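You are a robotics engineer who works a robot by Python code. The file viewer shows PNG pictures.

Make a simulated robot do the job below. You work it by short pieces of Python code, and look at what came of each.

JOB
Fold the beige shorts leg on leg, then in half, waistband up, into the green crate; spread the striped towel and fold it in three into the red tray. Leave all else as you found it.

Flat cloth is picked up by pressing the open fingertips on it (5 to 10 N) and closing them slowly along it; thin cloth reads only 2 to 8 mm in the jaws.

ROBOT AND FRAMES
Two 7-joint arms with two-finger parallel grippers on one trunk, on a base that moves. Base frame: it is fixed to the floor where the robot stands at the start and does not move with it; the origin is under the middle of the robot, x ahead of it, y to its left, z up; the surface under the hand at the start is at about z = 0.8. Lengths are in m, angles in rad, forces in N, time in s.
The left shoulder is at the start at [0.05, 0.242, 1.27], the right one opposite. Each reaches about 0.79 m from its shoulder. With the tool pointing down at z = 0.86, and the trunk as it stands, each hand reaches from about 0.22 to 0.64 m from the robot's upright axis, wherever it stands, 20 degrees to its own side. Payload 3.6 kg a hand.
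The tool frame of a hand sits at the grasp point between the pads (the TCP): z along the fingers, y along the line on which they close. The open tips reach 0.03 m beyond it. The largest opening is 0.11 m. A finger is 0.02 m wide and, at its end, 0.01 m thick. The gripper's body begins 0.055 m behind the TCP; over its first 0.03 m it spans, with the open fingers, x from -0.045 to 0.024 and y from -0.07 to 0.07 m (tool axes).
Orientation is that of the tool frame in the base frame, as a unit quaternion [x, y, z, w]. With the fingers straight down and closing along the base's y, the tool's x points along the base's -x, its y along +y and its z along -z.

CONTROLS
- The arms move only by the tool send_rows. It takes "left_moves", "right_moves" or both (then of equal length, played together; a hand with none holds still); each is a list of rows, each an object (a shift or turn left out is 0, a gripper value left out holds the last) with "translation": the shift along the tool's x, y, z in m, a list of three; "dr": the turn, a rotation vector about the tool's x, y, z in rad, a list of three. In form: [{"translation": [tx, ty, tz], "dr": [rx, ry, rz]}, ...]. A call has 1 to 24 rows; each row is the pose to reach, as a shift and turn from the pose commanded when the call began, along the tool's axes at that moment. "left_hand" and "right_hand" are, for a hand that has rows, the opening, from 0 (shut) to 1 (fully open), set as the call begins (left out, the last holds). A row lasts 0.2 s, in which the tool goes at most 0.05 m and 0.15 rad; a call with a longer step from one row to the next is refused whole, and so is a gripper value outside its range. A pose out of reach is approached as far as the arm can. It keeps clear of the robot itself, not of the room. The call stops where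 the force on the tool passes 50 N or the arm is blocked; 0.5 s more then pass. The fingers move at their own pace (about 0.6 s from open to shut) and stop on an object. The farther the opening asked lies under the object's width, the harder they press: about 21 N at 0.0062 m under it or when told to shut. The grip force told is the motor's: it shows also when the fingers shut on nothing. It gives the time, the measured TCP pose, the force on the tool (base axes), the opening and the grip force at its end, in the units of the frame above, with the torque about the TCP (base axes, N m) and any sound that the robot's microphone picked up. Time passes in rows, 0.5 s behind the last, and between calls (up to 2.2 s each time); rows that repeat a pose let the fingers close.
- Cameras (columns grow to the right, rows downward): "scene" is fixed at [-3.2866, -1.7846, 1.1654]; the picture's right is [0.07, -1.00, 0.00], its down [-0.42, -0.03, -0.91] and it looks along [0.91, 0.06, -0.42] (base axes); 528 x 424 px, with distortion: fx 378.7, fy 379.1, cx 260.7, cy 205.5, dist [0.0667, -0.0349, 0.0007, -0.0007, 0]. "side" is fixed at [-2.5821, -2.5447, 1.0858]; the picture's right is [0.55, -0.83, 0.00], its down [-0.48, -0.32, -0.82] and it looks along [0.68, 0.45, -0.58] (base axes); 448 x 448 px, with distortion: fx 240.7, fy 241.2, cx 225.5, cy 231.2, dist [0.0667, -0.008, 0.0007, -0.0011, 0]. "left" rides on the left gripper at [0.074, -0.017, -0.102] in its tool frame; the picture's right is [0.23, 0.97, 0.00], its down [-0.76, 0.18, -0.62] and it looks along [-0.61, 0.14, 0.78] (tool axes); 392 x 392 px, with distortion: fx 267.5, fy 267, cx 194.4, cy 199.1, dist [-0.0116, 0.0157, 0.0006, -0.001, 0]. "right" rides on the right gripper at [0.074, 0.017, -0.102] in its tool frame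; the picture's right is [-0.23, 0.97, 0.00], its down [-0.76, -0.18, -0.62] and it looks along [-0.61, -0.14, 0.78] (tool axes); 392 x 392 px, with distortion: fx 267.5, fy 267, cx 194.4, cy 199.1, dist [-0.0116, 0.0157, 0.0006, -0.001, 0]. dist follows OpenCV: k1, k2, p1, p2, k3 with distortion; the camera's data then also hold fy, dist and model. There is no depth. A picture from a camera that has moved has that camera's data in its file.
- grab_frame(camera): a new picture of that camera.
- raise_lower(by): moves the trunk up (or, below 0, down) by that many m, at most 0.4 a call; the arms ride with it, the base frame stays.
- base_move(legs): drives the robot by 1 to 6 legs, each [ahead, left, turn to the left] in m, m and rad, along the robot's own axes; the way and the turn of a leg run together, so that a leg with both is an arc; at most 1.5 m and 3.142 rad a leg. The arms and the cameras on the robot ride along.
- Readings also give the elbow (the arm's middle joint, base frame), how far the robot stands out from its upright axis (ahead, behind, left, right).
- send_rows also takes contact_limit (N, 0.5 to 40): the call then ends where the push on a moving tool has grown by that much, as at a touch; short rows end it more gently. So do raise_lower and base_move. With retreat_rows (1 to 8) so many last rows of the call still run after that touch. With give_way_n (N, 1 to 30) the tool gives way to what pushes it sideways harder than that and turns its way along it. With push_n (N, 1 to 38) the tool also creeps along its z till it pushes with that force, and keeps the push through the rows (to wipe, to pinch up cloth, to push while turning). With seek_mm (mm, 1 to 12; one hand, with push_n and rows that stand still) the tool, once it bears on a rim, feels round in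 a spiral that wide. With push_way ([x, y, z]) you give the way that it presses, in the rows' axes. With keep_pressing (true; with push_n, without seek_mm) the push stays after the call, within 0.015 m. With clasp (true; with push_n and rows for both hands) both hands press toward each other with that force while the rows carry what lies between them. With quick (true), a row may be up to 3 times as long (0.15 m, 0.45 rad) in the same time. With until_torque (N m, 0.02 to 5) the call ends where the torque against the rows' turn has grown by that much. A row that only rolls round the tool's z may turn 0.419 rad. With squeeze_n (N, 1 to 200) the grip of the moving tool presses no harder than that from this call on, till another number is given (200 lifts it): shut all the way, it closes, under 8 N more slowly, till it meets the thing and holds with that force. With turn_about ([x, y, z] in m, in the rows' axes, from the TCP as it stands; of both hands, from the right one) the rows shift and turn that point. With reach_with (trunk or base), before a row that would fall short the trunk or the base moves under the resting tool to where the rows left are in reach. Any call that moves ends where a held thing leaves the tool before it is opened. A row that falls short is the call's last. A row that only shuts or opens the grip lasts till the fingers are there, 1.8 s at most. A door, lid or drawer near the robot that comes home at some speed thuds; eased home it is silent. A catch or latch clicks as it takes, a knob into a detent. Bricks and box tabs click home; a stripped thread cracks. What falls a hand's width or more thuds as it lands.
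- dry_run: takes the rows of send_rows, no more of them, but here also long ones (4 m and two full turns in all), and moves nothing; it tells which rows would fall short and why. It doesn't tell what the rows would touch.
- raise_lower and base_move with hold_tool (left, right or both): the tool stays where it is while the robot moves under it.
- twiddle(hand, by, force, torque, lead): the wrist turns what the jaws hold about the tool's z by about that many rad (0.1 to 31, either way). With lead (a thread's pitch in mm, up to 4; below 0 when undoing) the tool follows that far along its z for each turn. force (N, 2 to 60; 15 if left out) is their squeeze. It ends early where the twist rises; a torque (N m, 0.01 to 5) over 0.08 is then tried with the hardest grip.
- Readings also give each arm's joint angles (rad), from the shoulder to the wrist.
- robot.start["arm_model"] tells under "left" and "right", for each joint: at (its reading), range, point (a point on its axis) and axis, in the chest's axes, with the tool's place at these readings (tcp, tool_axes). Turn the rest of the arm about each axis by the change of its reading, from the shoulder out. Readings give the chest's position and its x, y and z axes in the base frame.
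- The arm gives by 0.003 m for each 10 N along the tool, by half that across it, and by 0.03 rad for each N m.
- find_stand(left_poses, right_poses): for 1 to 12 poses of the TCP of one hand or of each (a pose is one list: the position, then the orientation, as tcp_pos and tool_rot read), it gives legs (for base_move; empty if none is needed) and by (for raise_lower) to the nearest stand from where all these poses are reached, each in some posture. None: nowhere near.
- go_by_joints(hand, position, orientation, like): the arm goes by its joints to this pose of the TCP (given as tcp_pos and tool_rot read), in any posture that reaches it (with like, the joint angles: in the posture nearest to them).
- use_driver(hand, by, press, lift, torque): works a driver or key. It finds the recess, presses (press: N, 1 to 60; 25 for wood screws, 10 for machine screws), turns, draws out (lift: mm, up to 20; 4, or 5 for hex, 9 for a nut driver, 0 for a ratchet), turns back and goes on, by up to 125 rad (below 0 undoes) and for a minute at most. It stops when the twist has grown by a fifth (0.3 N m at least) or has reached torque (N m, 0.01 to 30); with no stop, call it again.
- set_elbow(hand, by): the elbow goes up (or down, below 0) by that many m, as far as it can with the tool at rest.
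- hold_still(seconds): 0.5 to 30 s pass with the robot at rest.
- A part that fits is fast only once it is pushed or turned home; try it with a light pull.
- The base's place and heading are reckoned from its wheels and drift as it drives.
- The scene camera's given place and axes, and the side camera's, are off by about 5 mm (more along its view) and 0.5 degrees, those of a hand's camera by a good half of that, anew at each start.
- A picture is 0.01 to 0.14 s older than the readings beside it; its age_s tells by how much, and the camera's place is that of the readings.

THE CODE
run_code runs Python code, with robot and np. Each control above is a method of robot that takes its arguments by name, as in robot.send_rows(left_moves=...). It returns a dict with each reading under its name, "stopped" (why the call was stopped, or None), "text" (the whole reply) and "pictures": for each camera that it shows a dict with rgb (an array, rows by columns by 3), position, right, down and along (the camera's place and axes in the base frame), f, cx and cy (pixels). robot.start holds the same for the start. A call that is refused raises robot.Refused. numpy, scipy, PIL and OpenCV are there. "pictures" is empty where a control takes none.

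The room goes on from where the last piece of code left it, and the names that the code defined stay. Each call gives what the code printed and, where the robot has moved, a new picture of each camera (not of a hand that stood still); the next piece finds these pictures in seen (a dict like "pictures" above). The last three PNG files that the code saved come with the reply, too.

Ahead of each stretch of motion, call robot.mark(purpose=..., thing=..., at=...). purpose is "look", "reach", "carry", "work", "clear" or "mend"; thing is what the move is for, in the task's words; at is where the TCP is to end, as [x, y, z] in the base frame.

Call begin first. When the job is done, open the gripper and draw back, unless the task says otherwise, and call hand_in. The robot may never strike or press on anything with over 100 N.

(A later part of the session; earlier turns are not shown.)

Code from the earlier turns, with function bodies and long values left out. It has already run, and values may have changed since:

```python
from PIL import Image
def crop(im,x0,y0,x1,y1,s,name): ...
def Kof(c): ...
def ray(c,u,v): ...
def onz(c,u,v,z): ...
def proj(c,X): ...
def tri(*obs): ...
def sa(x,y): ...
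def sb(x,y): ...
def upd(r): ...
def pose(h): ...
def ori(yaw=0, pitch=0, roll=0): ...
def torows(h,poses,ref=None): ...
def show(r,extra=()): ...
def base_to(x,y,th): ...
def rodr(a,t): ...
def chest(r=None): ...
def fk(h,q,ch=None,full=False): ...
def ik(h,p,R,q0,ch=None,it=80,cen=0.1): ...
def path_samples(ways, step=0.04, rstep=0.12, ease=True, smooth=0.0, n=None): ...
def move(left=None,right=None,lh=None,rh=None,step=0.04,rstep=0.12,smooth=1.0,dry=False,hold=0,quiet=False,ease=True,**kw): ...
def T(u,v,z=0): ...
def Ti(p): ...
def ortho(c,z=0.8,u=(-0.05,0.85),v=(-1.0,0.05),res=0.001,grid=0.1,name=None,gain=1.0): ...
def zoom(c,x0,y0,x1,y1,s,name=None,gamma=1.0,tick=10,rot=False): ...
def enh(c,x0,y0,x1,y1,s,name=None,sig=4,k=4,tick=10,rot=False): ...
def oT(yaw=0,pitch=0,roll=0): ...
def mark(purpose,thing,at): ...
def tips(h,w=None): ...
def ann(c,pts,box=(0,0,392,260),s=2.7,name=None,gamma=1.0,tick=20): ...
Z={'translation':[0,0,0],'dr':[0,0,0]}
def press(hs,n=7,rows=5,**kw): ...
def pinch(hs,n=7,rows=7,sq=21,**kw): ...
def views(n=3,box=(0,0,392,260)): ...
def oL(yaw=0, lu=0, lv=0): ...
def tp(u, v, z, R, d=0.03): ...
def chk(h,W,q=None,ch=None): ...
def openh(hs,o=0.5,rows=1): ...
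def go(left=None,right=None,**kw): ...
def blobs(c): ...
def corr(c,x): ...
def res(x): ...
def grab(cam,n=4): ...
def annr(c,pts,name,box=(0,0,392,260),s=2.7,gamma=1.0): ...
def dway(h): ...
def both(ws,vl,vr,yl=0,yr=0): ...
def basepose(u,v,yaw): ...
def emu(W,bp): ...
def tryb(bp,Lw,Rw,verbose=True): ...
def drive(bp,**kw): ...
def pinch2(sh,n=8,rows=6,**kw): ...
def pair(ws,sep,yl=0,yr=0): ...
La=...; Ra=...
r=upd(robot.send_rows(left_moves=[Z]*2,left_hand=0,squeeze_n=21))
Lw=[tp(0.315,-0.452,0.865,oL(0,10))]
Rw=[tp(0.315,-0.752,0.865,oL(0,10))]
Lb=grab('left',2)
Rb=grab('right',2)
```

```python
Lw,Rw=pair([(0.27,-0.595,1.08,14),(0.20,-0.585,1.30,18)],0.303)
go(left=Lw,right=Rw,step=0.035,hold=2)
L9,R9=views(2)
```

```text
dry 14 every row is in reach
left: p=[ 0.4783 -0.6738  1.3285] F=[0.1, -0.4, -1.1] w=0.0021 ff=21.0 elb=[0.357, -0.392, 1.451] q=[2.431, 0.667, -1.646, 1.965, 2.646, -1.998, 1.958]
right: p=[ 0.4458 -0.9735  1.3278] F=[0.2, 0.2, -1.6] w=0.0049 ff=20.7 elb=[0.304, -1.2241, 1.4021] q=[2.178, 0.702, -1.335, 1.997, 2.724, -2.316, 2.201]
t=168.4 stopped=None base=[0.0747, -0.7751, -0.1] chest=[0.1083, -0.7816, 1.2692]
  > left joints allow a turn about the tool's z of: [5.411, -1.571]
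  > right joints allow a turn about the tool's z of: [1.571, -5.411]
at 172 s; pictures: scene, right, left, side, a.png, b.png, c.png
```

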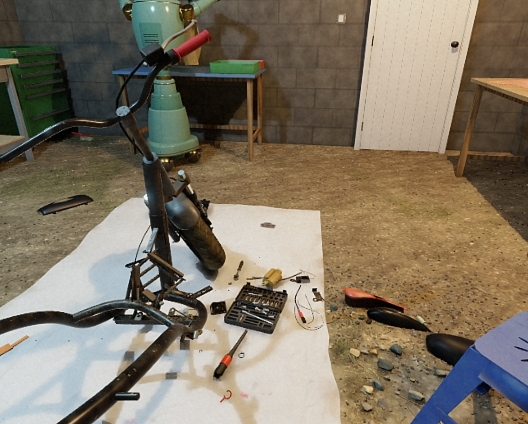

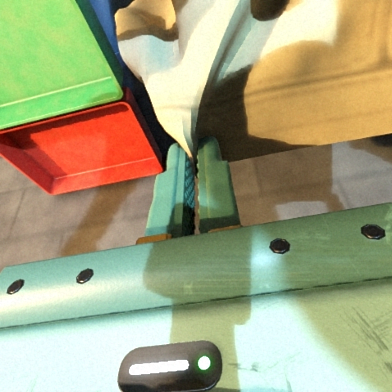

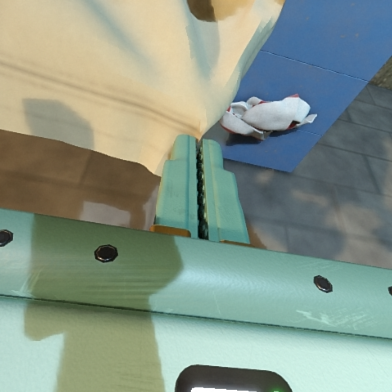

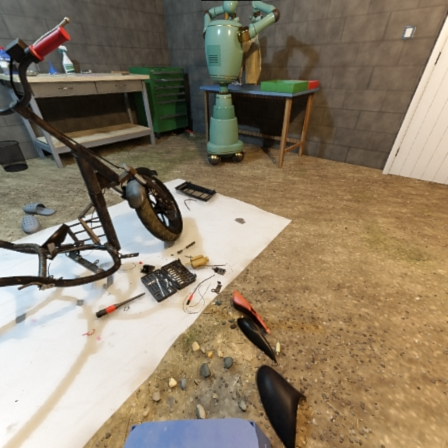

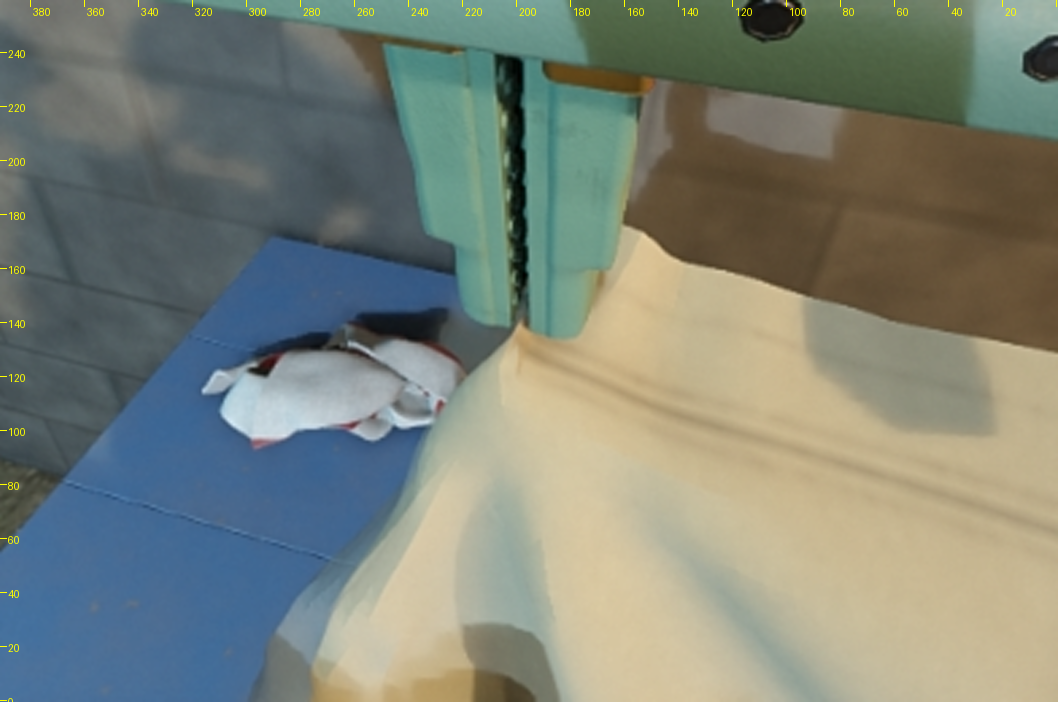

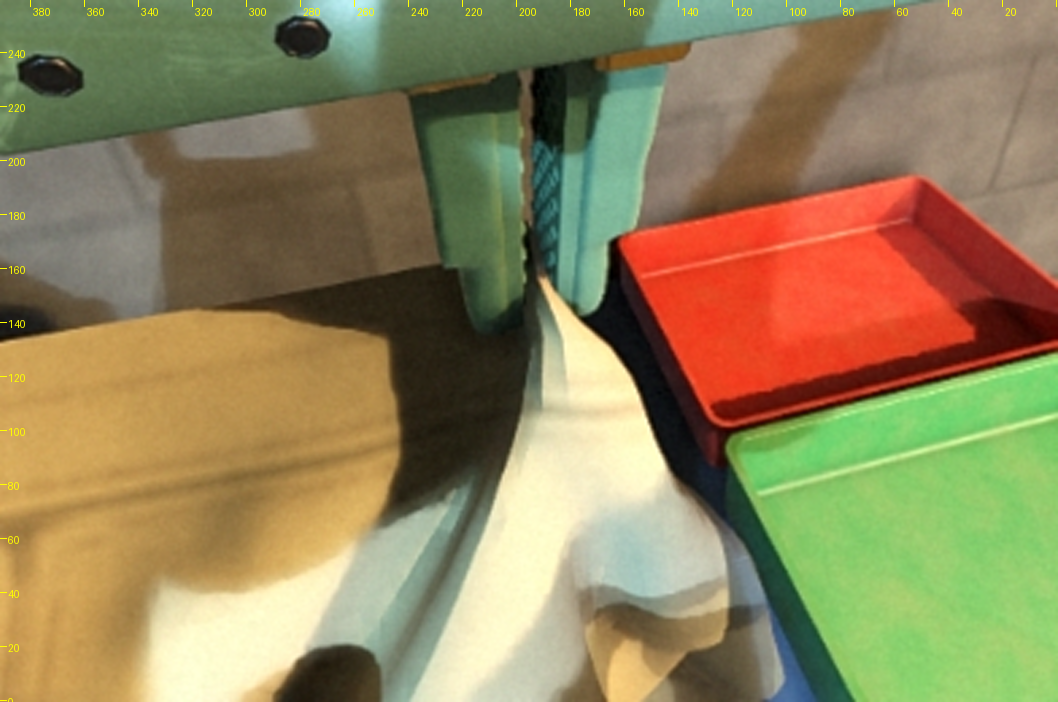

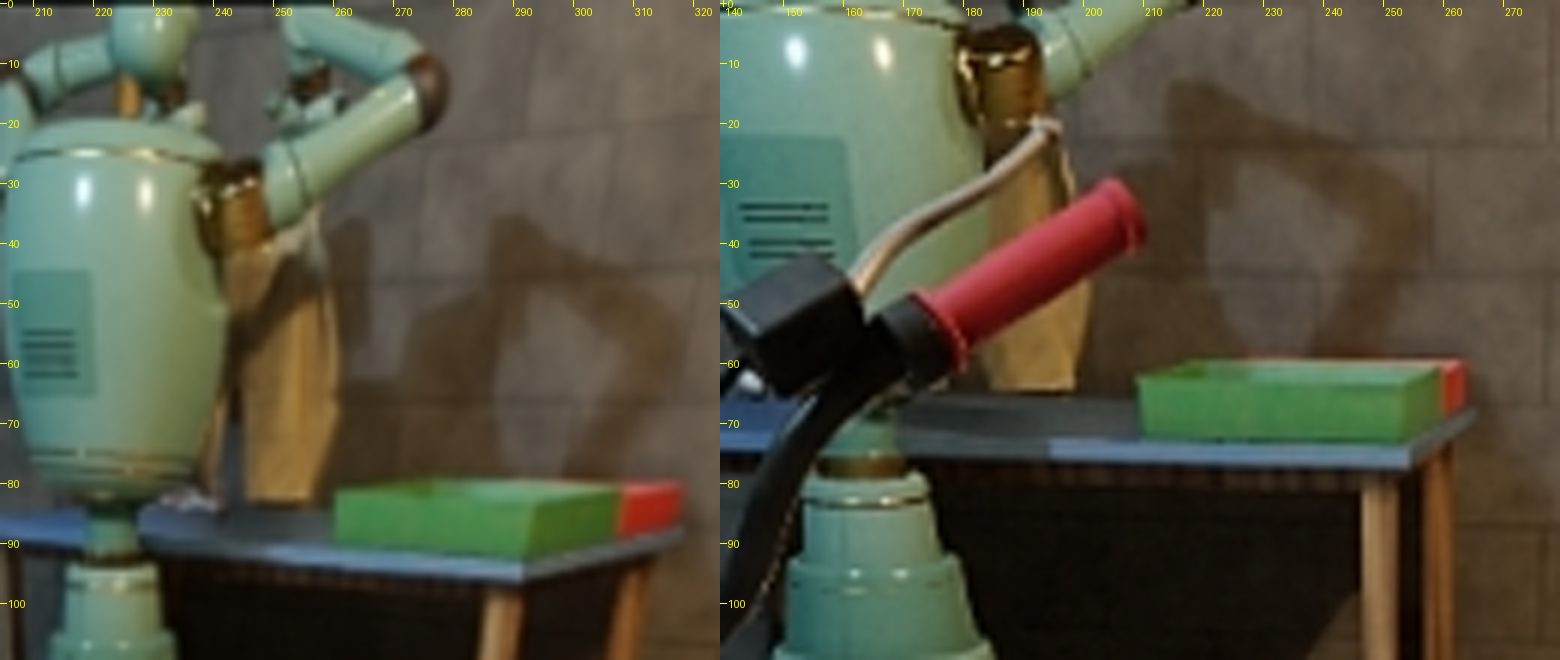

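```python
Lw,Rw=pair([(0.10,-0.585,1.29,10),(0.075,-0.585,1.25,8),(0.11,-0.585,1.20,10),(0.28,-0.585,1.015,20),(0.435,-0.585,0.855,29),(0.465,-0.585,0.815,30)],0.305)
mark('work','beige shorts: lay flat',Lw[-1][0])
go(left=Lw,right=Rw,step=0.03)
Lw=[tp(0.45,-0.425,0.89,oL(0,28)),(T(0.27,-0.42,1.08),oL(-6,10)),(T(0.12,-0.43,1.21),oL(-13,-6))]
Rw=[tp(0.45,-0.745,0.89,oL(0,28)),(T(0.27,-0.74,1.08),oL(6,10)),(T(0.12,-0.72,1.21),oL(13,-6))]
r=move(left=Lw,right=Rw,dry=True)
if 'every row' in r['text']:
    mark('clear','beige shorts',Lw[-1][0])
    openh(['left','right'],0.4)
    move(left=Lw,right=Rw,lh=1.0,rh=1.0)
    La=grab('left',6);Ra=grab('right',6)
    ortho(La,name='a.png',u=(-0.05,0.6),v=(-0.95,-0.2),res=0.0007,z=0.808,grid=0.05);ortho(Ra,name='b.png',u=(-0.05,0.6),v=(-0.95,-0.2),res=0.0007,z=0.808,grid=0.05)
```

```text
dry 26 right hand would fall short: row 2 (row 2: joint 5 at its end (1 is at the shoulder); short by 0.009 m and 0.017 rad; another posture of the arm reaches the last pose; with reach_with the robot looks for a place from which the rows are in reach)
Traceback (most recent call last):
  File "code59", line 4, in <module>
    go(left=Lw,right=Rw,step=0.03)
    ~~^^^^^^^^^^^^^^^^^^^^^^^^^^^^
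  File "code23", line 5, in go
    if 'every row is in reach' not in r['text']: raise Exception('not in reach')
                                                 ^^^^^^^^^^^^^^^^^^^^^^^^^^^^^^^
Exception: not in reach
at 173 s; pictures: scene, side
```

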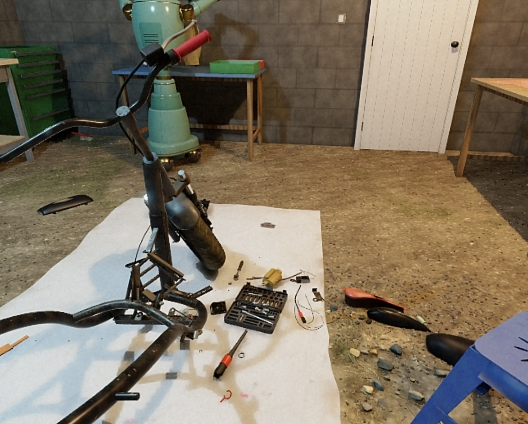

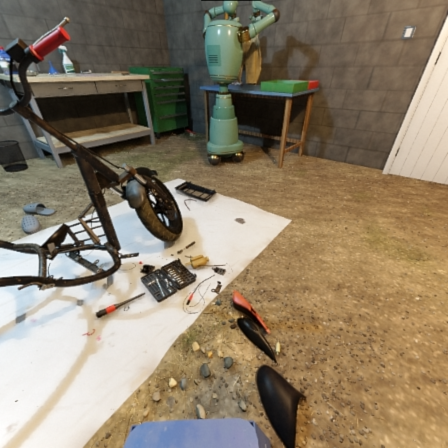

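```python
Lw,Rw=pair([(0.11,-0.585,1.28,17),(0.085,-0.585,1.245,12),(0.115,-0.585,1.20,12),(0.28,-0.585,1.015,20),(0.435,-0.585,0.855,29),(0.465,-0.585,0.815,30)],0.305)
mark('work','beige shorts: lay flat',Lw[-1][0])
go(left=Lw,right=Rw,step=0.03)
Lw=[tp(0.45,-0.425,0.89,oL(0,28)),(T(0.27,-0.42,1.08),oL(-6,10)),(T(0.12,-0.43,1.21),oL(-13,-6))]
Rw=[tp(0.45,-0.745,0.89,oL(0,28)),(T(0.27,-0.74,1.08),oL(6,10)),(T(0.12,-0.72,1.21),oL(13,-6))]
r=move(left=Lw,right=Rw,dry=True)
if 'every row' in r['text']:
    mark('clear','beige shorts',Lw[-1][0])
    openh(['left','right'],0.4)
    move(left=Lw,right=Rw,lh=1.0,rh=1.0)
    La=grab('left',6);Ra=grab('right',6)
    ortho(La,name='a.png',u=(-0.05,0.6),v=(-0.95,-0.2),res=0.0007,z=0.808,grid=0.05);ortho(Ra,name='b.png',u=(-0.05,0.6),v=(-0.95,-0.2),res=0.0007,z=0.808,grid=0.05)
```

```text
dry 25 every row is in reach
left: p=[ 0.737  -0.6983  0.8422] F=[-0.3, 0.4, 0.4] w=0.0021 ff=21.0 elb=[0.4359, -0.5319, 1.1369] q=[1.236, 0.216, -1.728, 0.812, 1.18, -0.864, 1.176]
right: p=[ 0.7064 -1.0012  0.8423] F=[-1.0, -0.4, 1.2] w=0.0049 ff=21.0 elb=[0.3618, -1.0981, 1.1059] q=[1.082, 0.246, -1.33, 0.838, 0.981, -1.005, 1.059]
t=180.6 stopped=None base=[0.0746, -0.7751, -0.1] chest=[0.1081, -0.7818, 1.2692]
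  > left joints allow a turn about the tool's z of: [4.189, -1.92]
  > right joints allow a turn about the tool's z of: [2.793, -4.189]
dry 14 every row is in reach
left: p=[ 0.4073 -0.6609  1.2086] F=[0.3, 0.0, 0.4] w=0.1095 ff=0.0 elb=[0.3841, -0.3759, 1.3969] q=[2.206, 0.738, -1.714, 2.194, 2.735, -1.876, 1.784]
right: p=[ 0.3787 -0.9498  1.2087] F=[-0.3, -0.2, -0.2] w=0.1095 ff=0.1 elb=[0.3292, -1.2279, 1.3472] q=[1.944, 0.707, -1.421, 2.183, 2.787, -2.129, 2.044]
t=185.2 stopped=None base=[0.0747, -0.7751, -0.1] chest=[0.1081, -0.7815, 1.2706]
  > left joints allow a turn about the tool's z of: [5.061, -1.745]
  > right joints allow a turn about the tool's z of: [1.745, -5.236]
at 185 s; pictures: scene, right, left, side, a.png, b.png
```

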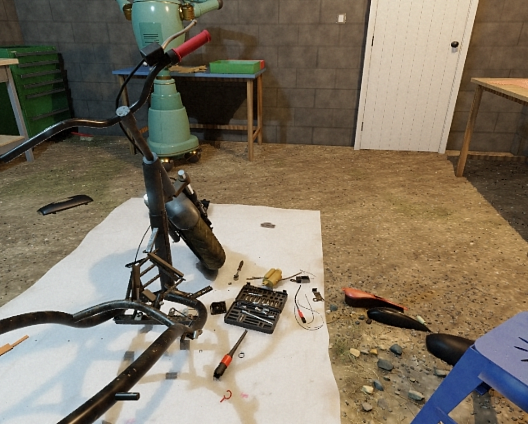

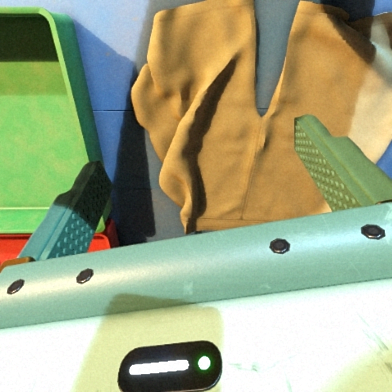

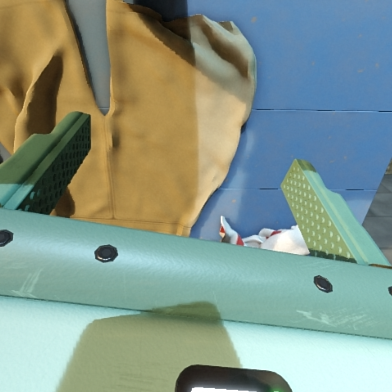

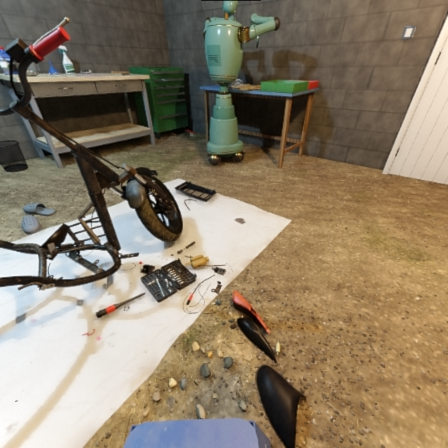

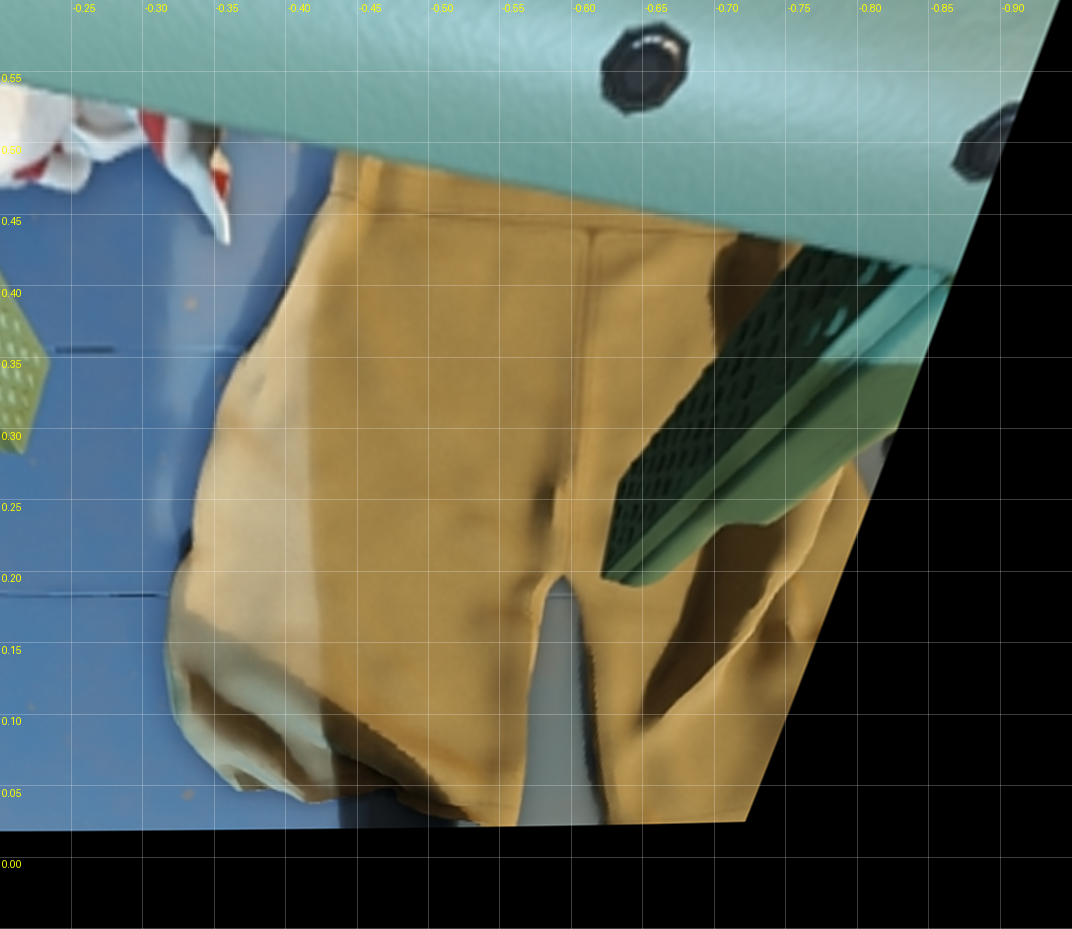

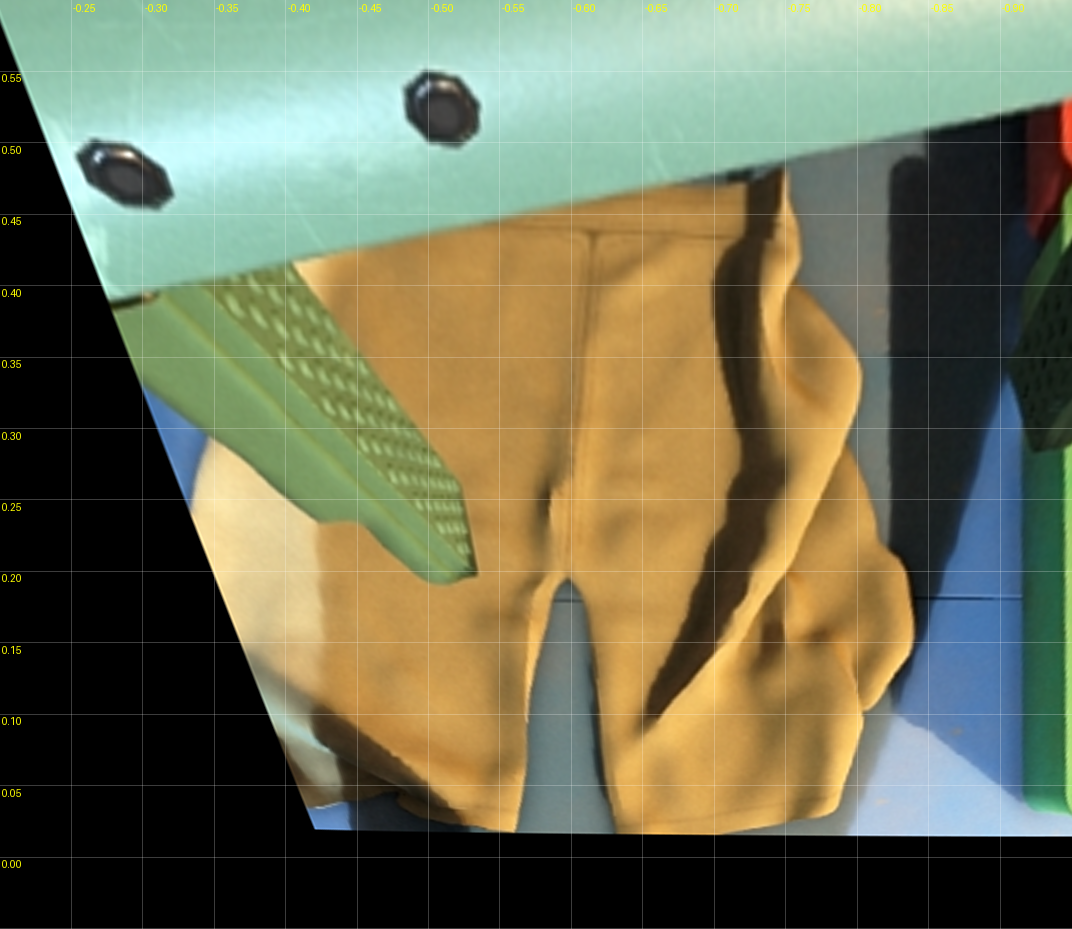

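```python
Ra=grab('right',12);La=grab('left',10)
zoom(Ra,120,0,280,240,4.6,'a.png',rot=True,gamma=1.3);zoom(La,95,0,270,140,6,'b.png',rot=True);enh(Ra,120,0,280,240,4.6,'c.png',rot=True,sig=2.5,k=4)
```

```text
at 185 s; pictures: a.png, b.png, c.png
```

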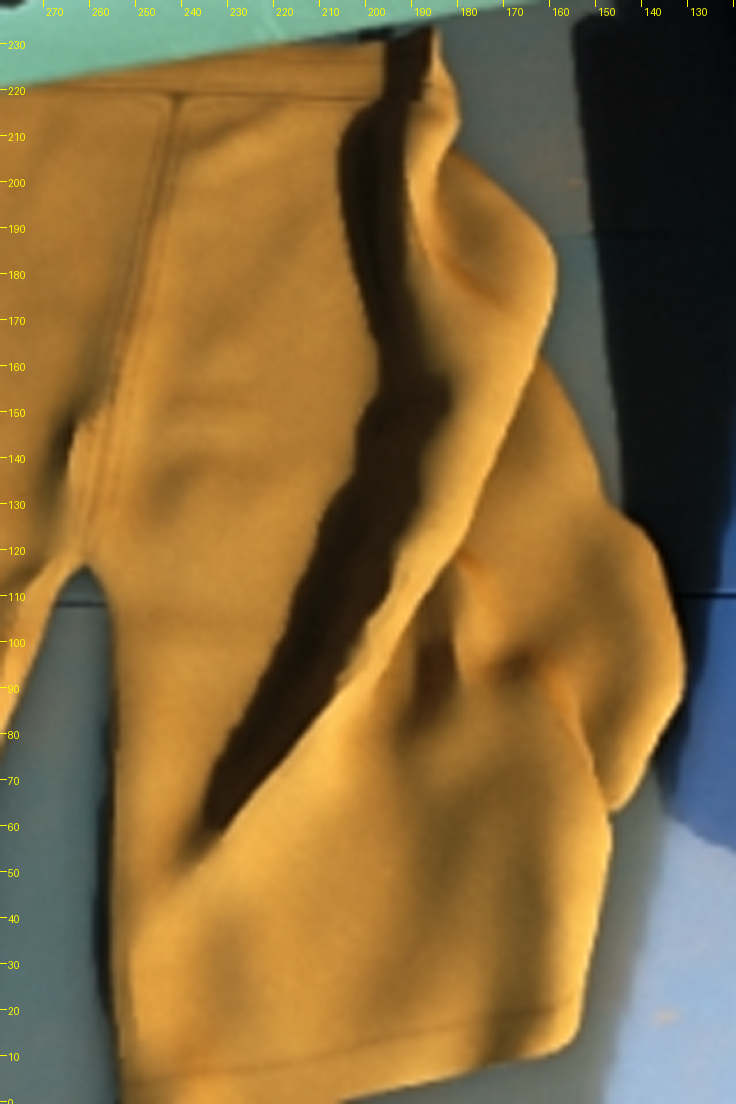

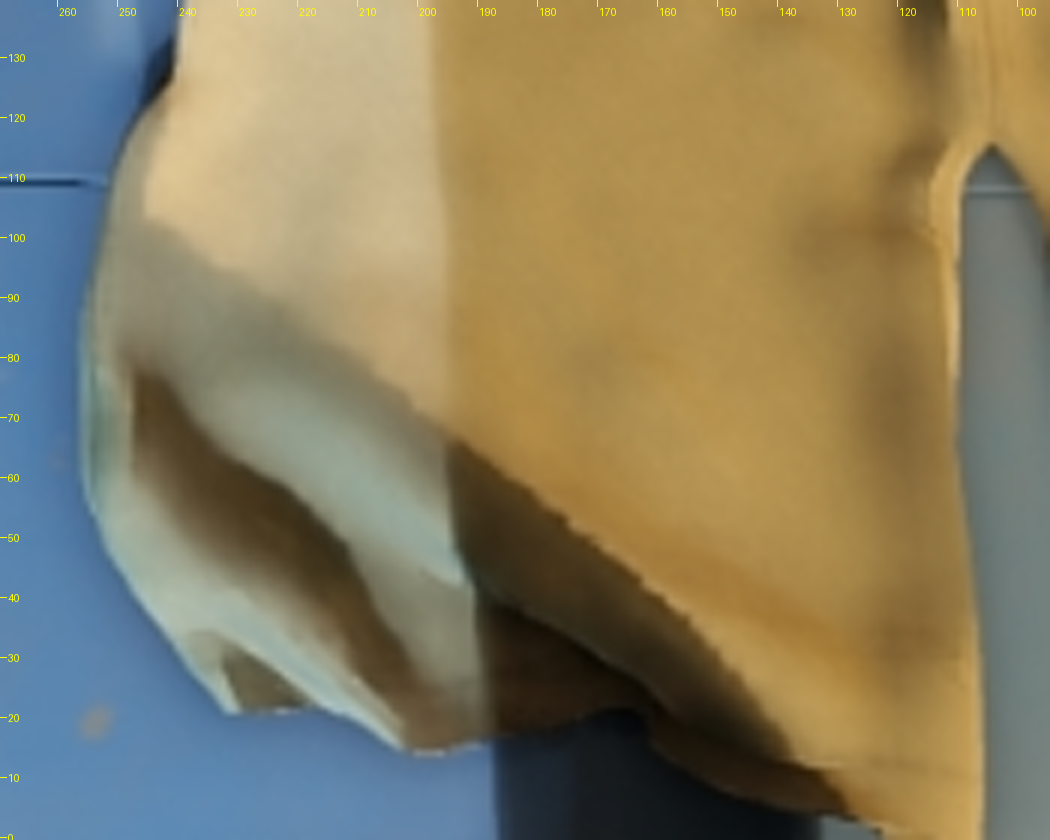

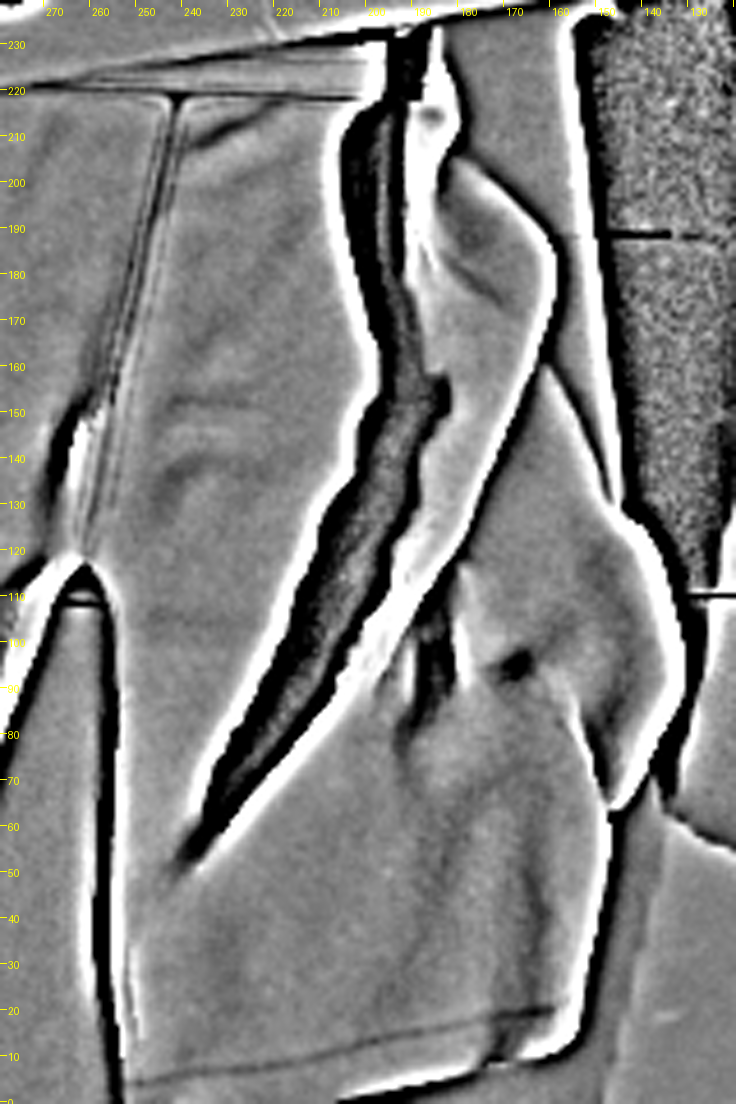

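```python
Lw=[tp(0.11,-0.39,1.0,oL(-5,-4)),tp(0.07,-0.372,0.88,oL(0,-3))]
Rw=[tp(0.13,-0.79,1.0,oL(-5,-4)),tp(0.138,-0.822,0.88,oL(-20,-2))]
mark('reach','beige shorts, outer hem corners',Rw[-1][0])
go(left=Lw,right=Rw,lh=0.0,rh=0.48)
Lb=grab('left',4);Rb=grab('right',4)
t=tips('right');t[:,2]=0.805
annr(Lb,[T(0.07,-0.372,0.808),T(0.09,-0.327,0.805)],'a.png',gamma=0.9);annr(Rb,t,'b.png')
```

```text
dry 10 every row is in reach
left: p=[ 0.3659 -0.6     0.9102] F=[0.1, 0.2, 0.4] w=0.0 ff=15.1 elb=[0.3751, -0.332, 1.2078] q=[1.424, 0.92, -2.026, 2.351, 1.475, -1.471, 1.965]
right: p=[ 0.3887 -1.0543  0.9102] F=[0.2, -0.2, 0.1] w=0.0528 ff=0.1 elb=[0.2409, -1.289, 1.1731] q=[1.121, 1.018, -1.557, 2.147, 1.62, -1.646, 2.014]
t=187.8 stopped=None base=[0.0747, -0.7751, -0.1] chest=[0.1081, -0.7816, 1.2704]
  > left joints allow a turn about the tool's z of: [5.061, -1.047]
  > right joints allow a turn about the tool's z of: [0.873, -4.887]
at 188 s; pictures: scene, right, left, side, a.png, b.png
```

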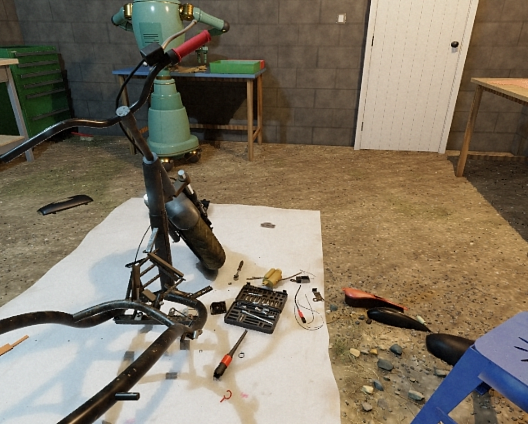

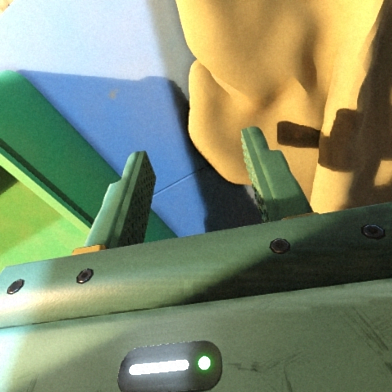

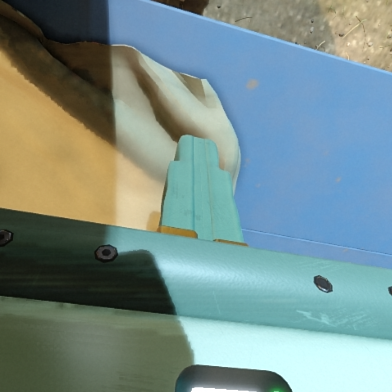

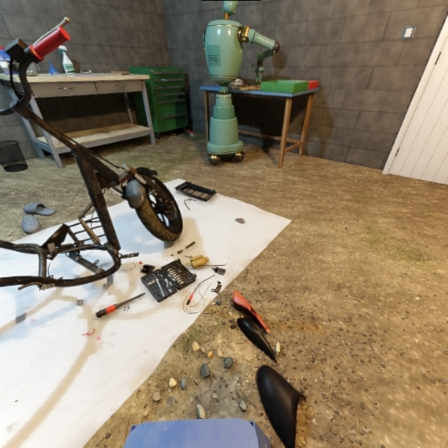

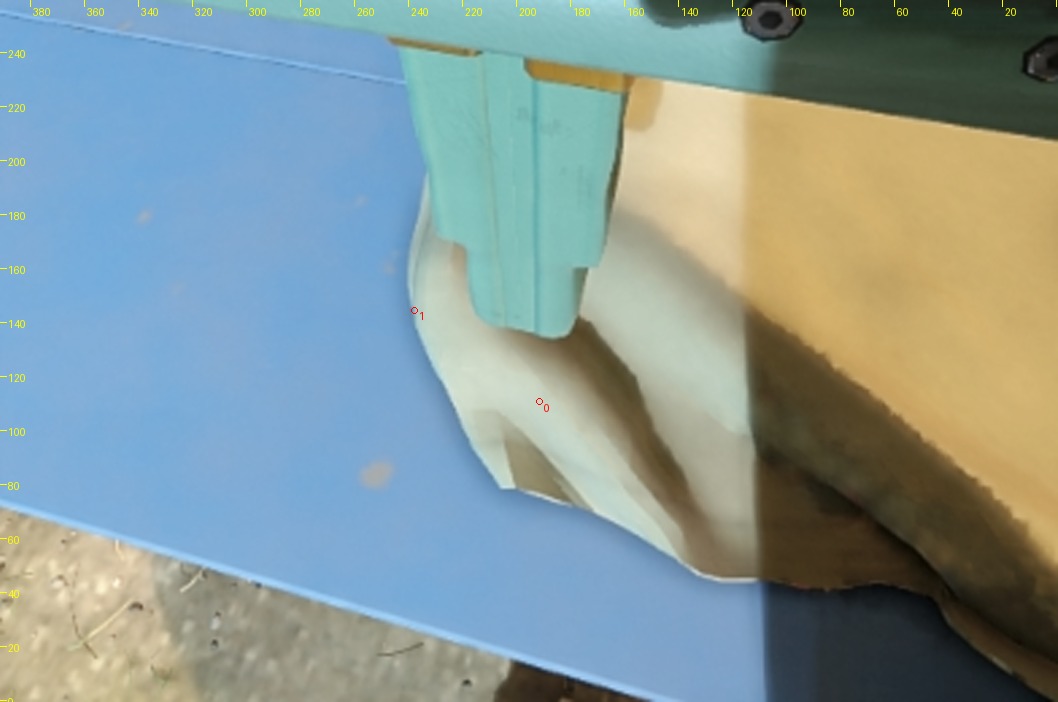

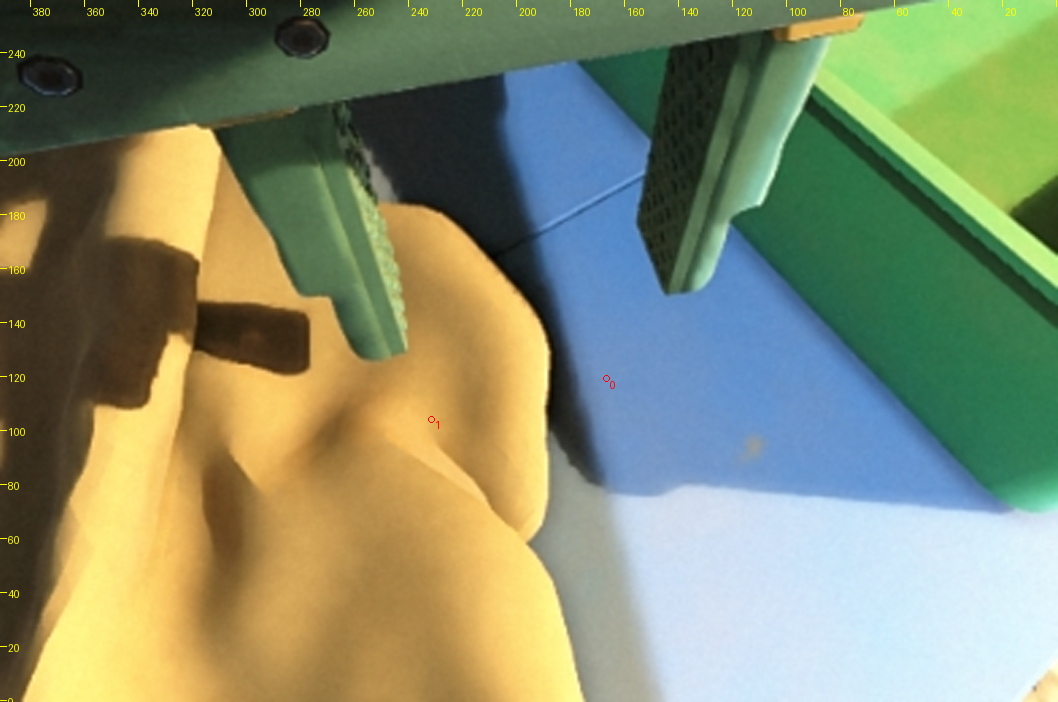

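```python
go(left=[tp(0.064,-0.366,0.81,oL(0,0))],right=[tp(0.138,-0.826,0.81,oL(-20,0))],step=0.025,quiet=True)
r=press(['left','right'],rows=4,n=5)
if min(r['right_ft_force'][2],r['left_ft_force'][2])<3: r=press(['left','right'],rows=3,n=5)
mark('work','beige shorts: smooth the hem corners',T(0.056,-0.326,0.835))
dl=pose('left')[1].inv().apply(T(-0.008,0.04,0)-T(0,0,0))
r=upd(robot.send_rows(left_moves=[{'translation':[float(x) for x in dl*a],'dr':[0,0,0]} for a in (0.12,0.35,0.6,0.85,1)],right_moves=[Z]*5,right_hand=0,push_n=5,squeeze_n=21));show(r)
go(left=[tp(0.058,-0.325,0.84,oL(0,0)),tp(0.09,-0.35,0.92,oL(-5,-5)),tp(0.12,-0.42,1.0,oL(-15,-8))],right=[tp(0.138,-0.828,0.84,oL(-20,0)),tp(0.14,-0.842,0.90,oL(-18,0,-5)),tp(0.145,-0.85,0.93,oL(-15,0,-8))],step=0.04,rh=0,squeeze_n=200)
Lb=grab('left',4);Rb=grab('right',4);annr(Lb,[],'a.png',gamma=0.9);annr(Rb,[],'b.png')
```

```text
dry 4 every row is in reach
left: p=[ 0.3592 -0.5925  0.8367] F=[0.2, -0.4, 0.7] w=0.0 ff=16.0 elb=[0.3649, -0.339, 1.1649] q=[1.218, 0.883, -2.056, 2.206, 1.183, -1.356, 1.951]
right: p=[ 0.3875 -1.0572  0.8359] F=[-0.9, -0.5, 3.2] w=0.0528 ff=0.1 elb=[0.2347, -1.2761, 1.138] q=[0.956, 0.956, -1.578, 1.995, 1.365, -1.463, 1.922]
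t=190.1 stopped=None base=[0.0746, -0.7751, -0.1] chest=[0.1077, -0.7815, 1.2704]
  > left joints allow a turn about the tool's z of: [5.061, -1.047]
  > right joints allow a turn about the tool's z of: [1.047, -4.887]
left: p=[ 0.3592 -0.5925  0.8347] F=[-0.1, -0.3, 1.9] w=0.0 ff=15.3 elb=[0.3639, -0.3391, 1.163] q=[1.213, 0.88, -2.056, 2.201, 1.178, -1.351, 1.948]
right: p=[ 0.3875 -1.0574  0.8357] F=[-0.9, -0.2, 4.8] w=0.0528 ff=0.0 elb=[0.235, -1.2771, 1.1381] q=[0.955, 0.958, -1.576, 1.995, 1.363, -1.457, 1.918]
t=190.9 stopped=None base=[0.0747, -0.7751, -0.1] chest=[0.1078, -0.7815, 1.2704]
  > left joints allow a turn about the tool's z of: [5.061, -1.047]
  > right joints allow a turn about the tool's z of: [1.047, -4.887]
left: p=[ 0.355  -0.5529  0.8333] F=[0.8, -1.1, 3.4] w=0.0 ff=15.4 elb=[0.3351, -0.3071, 1.1761] q=[1.203, 1.023, -2.07, 2.224, 1.115, -1.279, 1.833]
right: p=[ 0.3876 -1.0578  0.8359] F=[0.5, -0.8, 6.8] w=0.0039 ff=21.5 elb=[0.235, -1.2771, 1.1381] q=[0.955, 0.958, -1.576, 1.997, 1.36, -1.461, 1.92]
t=192.4 stopped=None base=[0.0747, -0.7751, -0.1] chest=[0.1076, -0.7815, 1.2704]
  > left joints allow a turn about the tool's z of: [5.061, -1.222]
  > right joints allow a turn about the tool's z of: [1.047, -4.887]
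dry 7 every row is in reach
left: p=[ 0.4147 -0.6519  1.0273] F=[0.2, 0.2, 0.0] w=0.0 ff=15.7 elb=[0.4159, -0.375, 1.2841] q=[1.752, 0.752, -1.873, 2.236, 2.119, -1.63, 1.676]
right: p=[ 0.3923 -1.0776  0.9579] F=[0.3, 0.3, -1.1] w=0.0039 ff=21.6 elb=[0.2459, -1.294, 1.1971] q=[1.253, 1.04, -1.564, 2.229, 1.768, -1.902, 2.098]
t=194.4 stopped=None base=[0.0746, -0.7751, -0.1] chest=[0.1083, -0.7818, 1.2697]
  > left joints allow a turn about the tool's z of: [5.411, -1.745]
  > right joints allow a turn about the tool's z of: [0.873, -5.236]
at 195 s; pictures: scene, right, left, side, a.png, b.png
```

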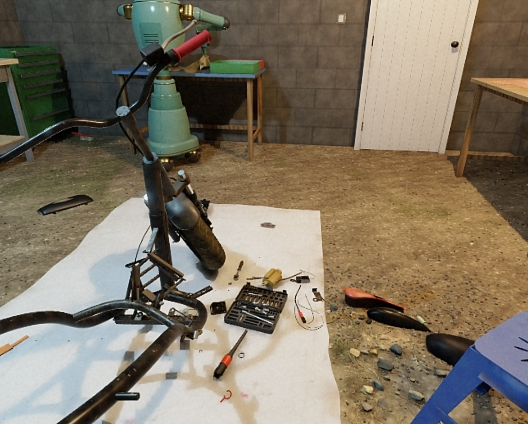

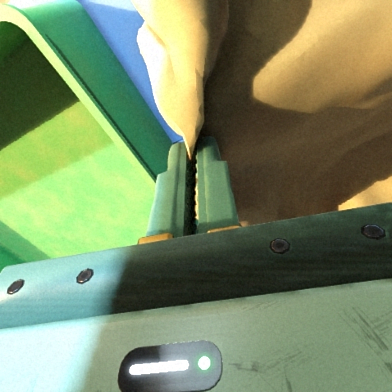

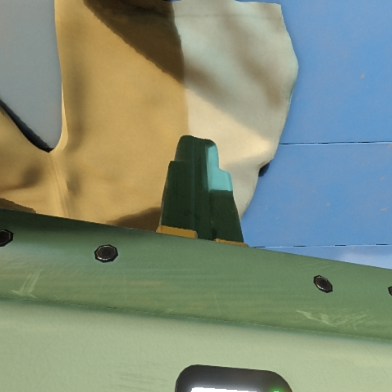

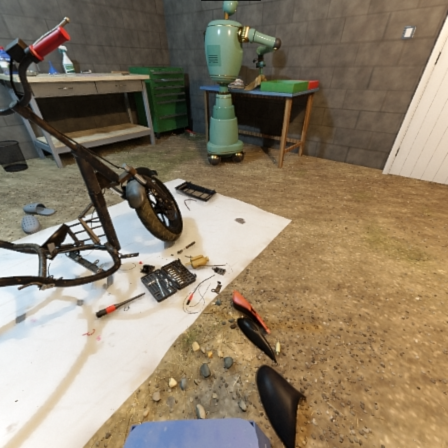

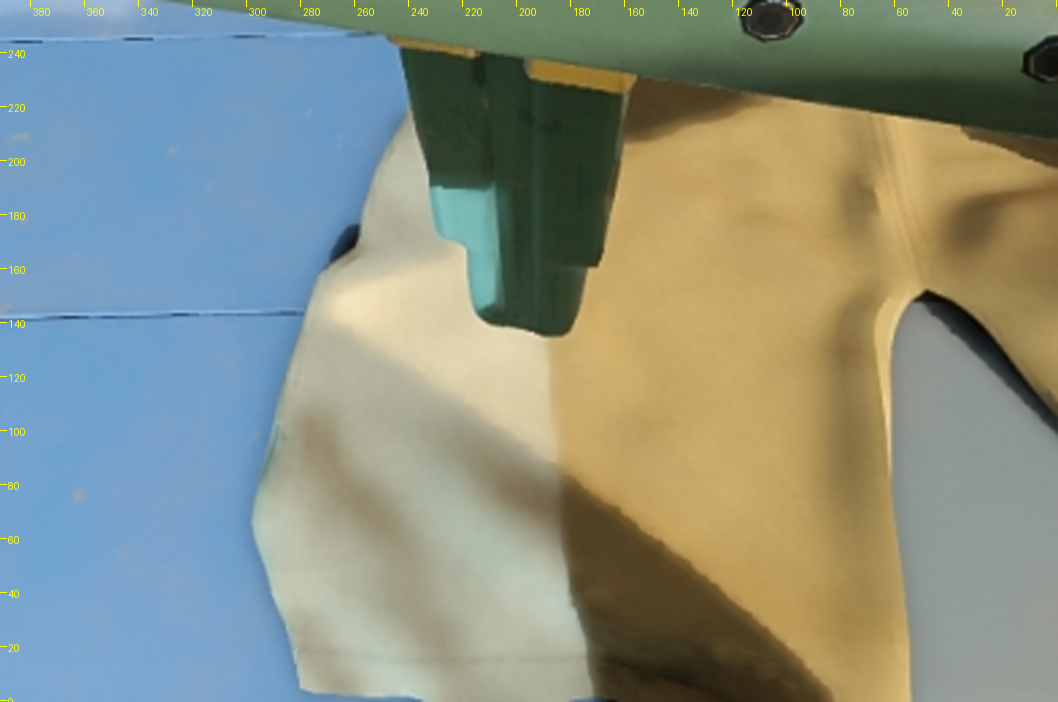

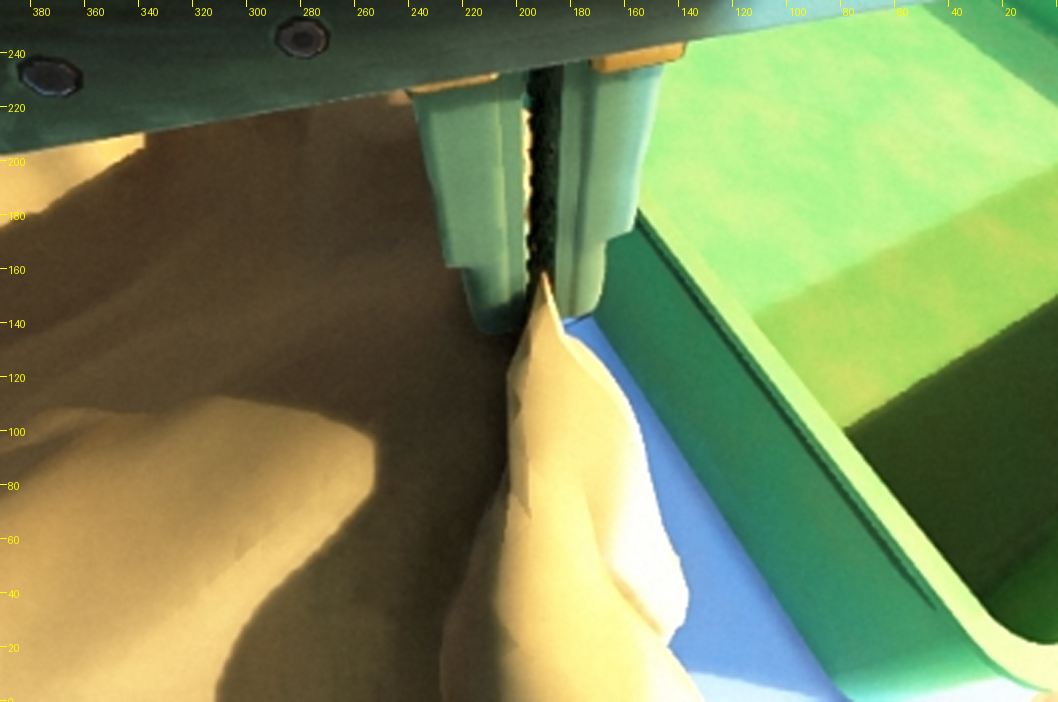

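```python
S1=grab('scene',8);D1=grab('side',8)
a=zoom(S1,170,48,220,78,18);b=zoom(D1,228,66,278,96,18)
w=Image.new('RGB',(a.width,a.height+b.height));w.paste(a,(0,0));w.paste(b,(0,a.height));w.save('c.png')
ortho(Lb,name='a.png',u=(-0.0,0.4),v=(-0.75,-0.25),res=0.0006,z=0.806,grid=0.05)
```

```text
at 195 s; pictures: c.png, a.png
```

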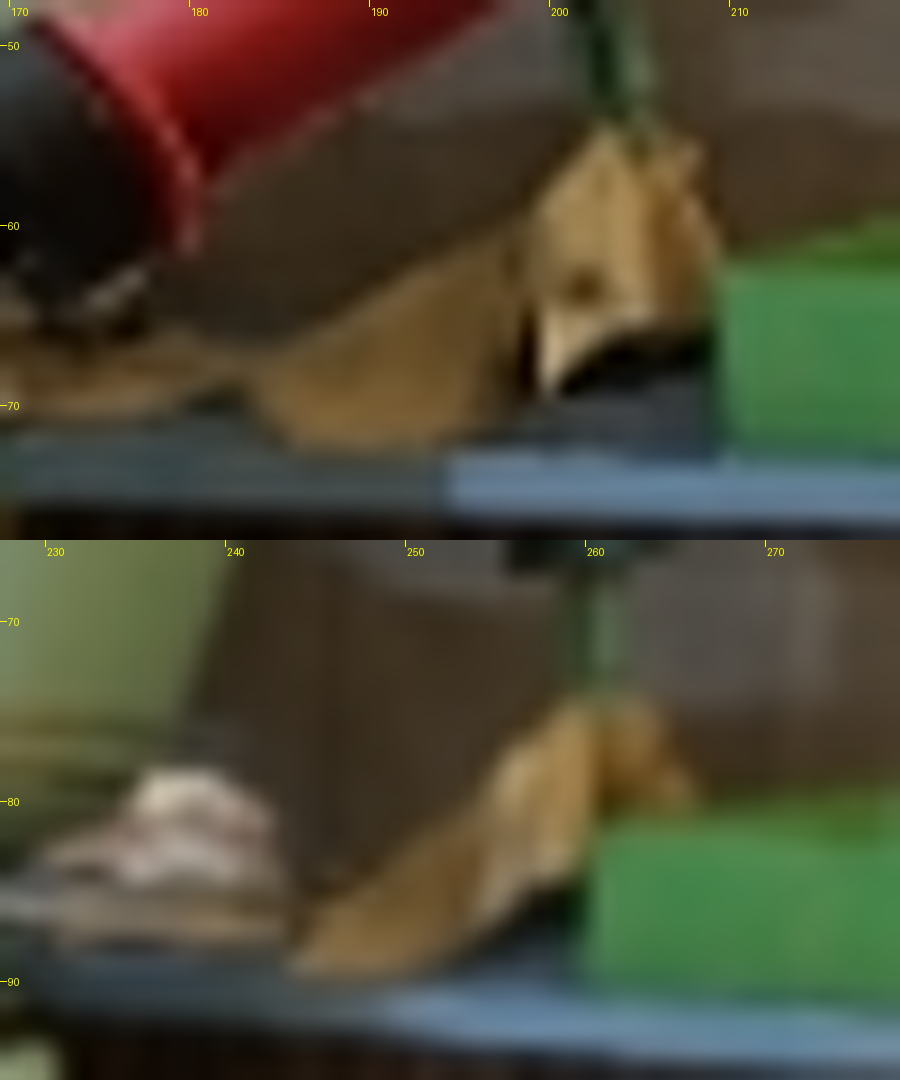

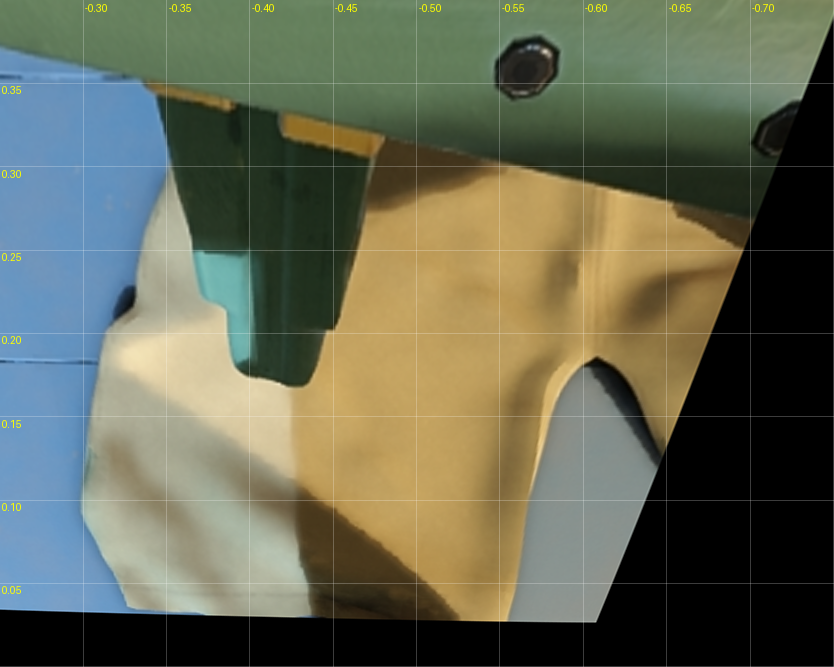

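```python
Rw=[tp(0.16,-0.825,0.90,oL(-15,0,0)),tp(0.17,-0.785,0.865,oL(-12,0,10)),tp(0.168,-0.775,0.835,oL(-10,0,14))]
Lw=[(T(0.12,-0.48,1.05),oL(-35,-6,-3)),(T(0.115,-0.53,1.06),oL(-55,-4,-6)),(T(0.11,-0.56,1.06),oL(-70,-2,-10))]
mark('work','beige shorts: lay the hem corner out',Rw[-1][0])
go(left=Lw,right=Rw,step=0.025,rstep=0.13,lh=0.9)
Lb=grab('left',4);Rb=grab('right',4);annr(Lb,[],'a.png',gamma=1.0);annr(Rb,[],'b.png')
```

```text
dry 9 every row is in reach
left: p=[ 0.3859 -0.7901  1.0602] F=[0.4, 0.2, 0.2] w=0.0993 ff=0.2 elb=[0.4569, -0.475, 1.262] q=[1.639, 0.412, -1.63, 2.201, 1.99, -1.607, 1.047]
right: p=[ 0.4218 -1.0173  0.8638] F=[0.4, -0.2, 0.6] w=0.0039 ff=21.5 elb=[0.239, -1.274, 1.136] q=[0.942, 0.942, -1.443, 1.958, 1.499, -1.306, 1.553]
t=196.7 stopped=None base=[0.0747, -0.7751, -0.1] chest=[0.1083, -0.7817, 1.2698]
  > left joints allow a turn about the tool's z of: [4.712, -2.094]
  > right joints allow a turn about the tool's z of: [1.396, -4.538]
at 197 s; pictures: scene, right, left, side, a.png, b.png
```

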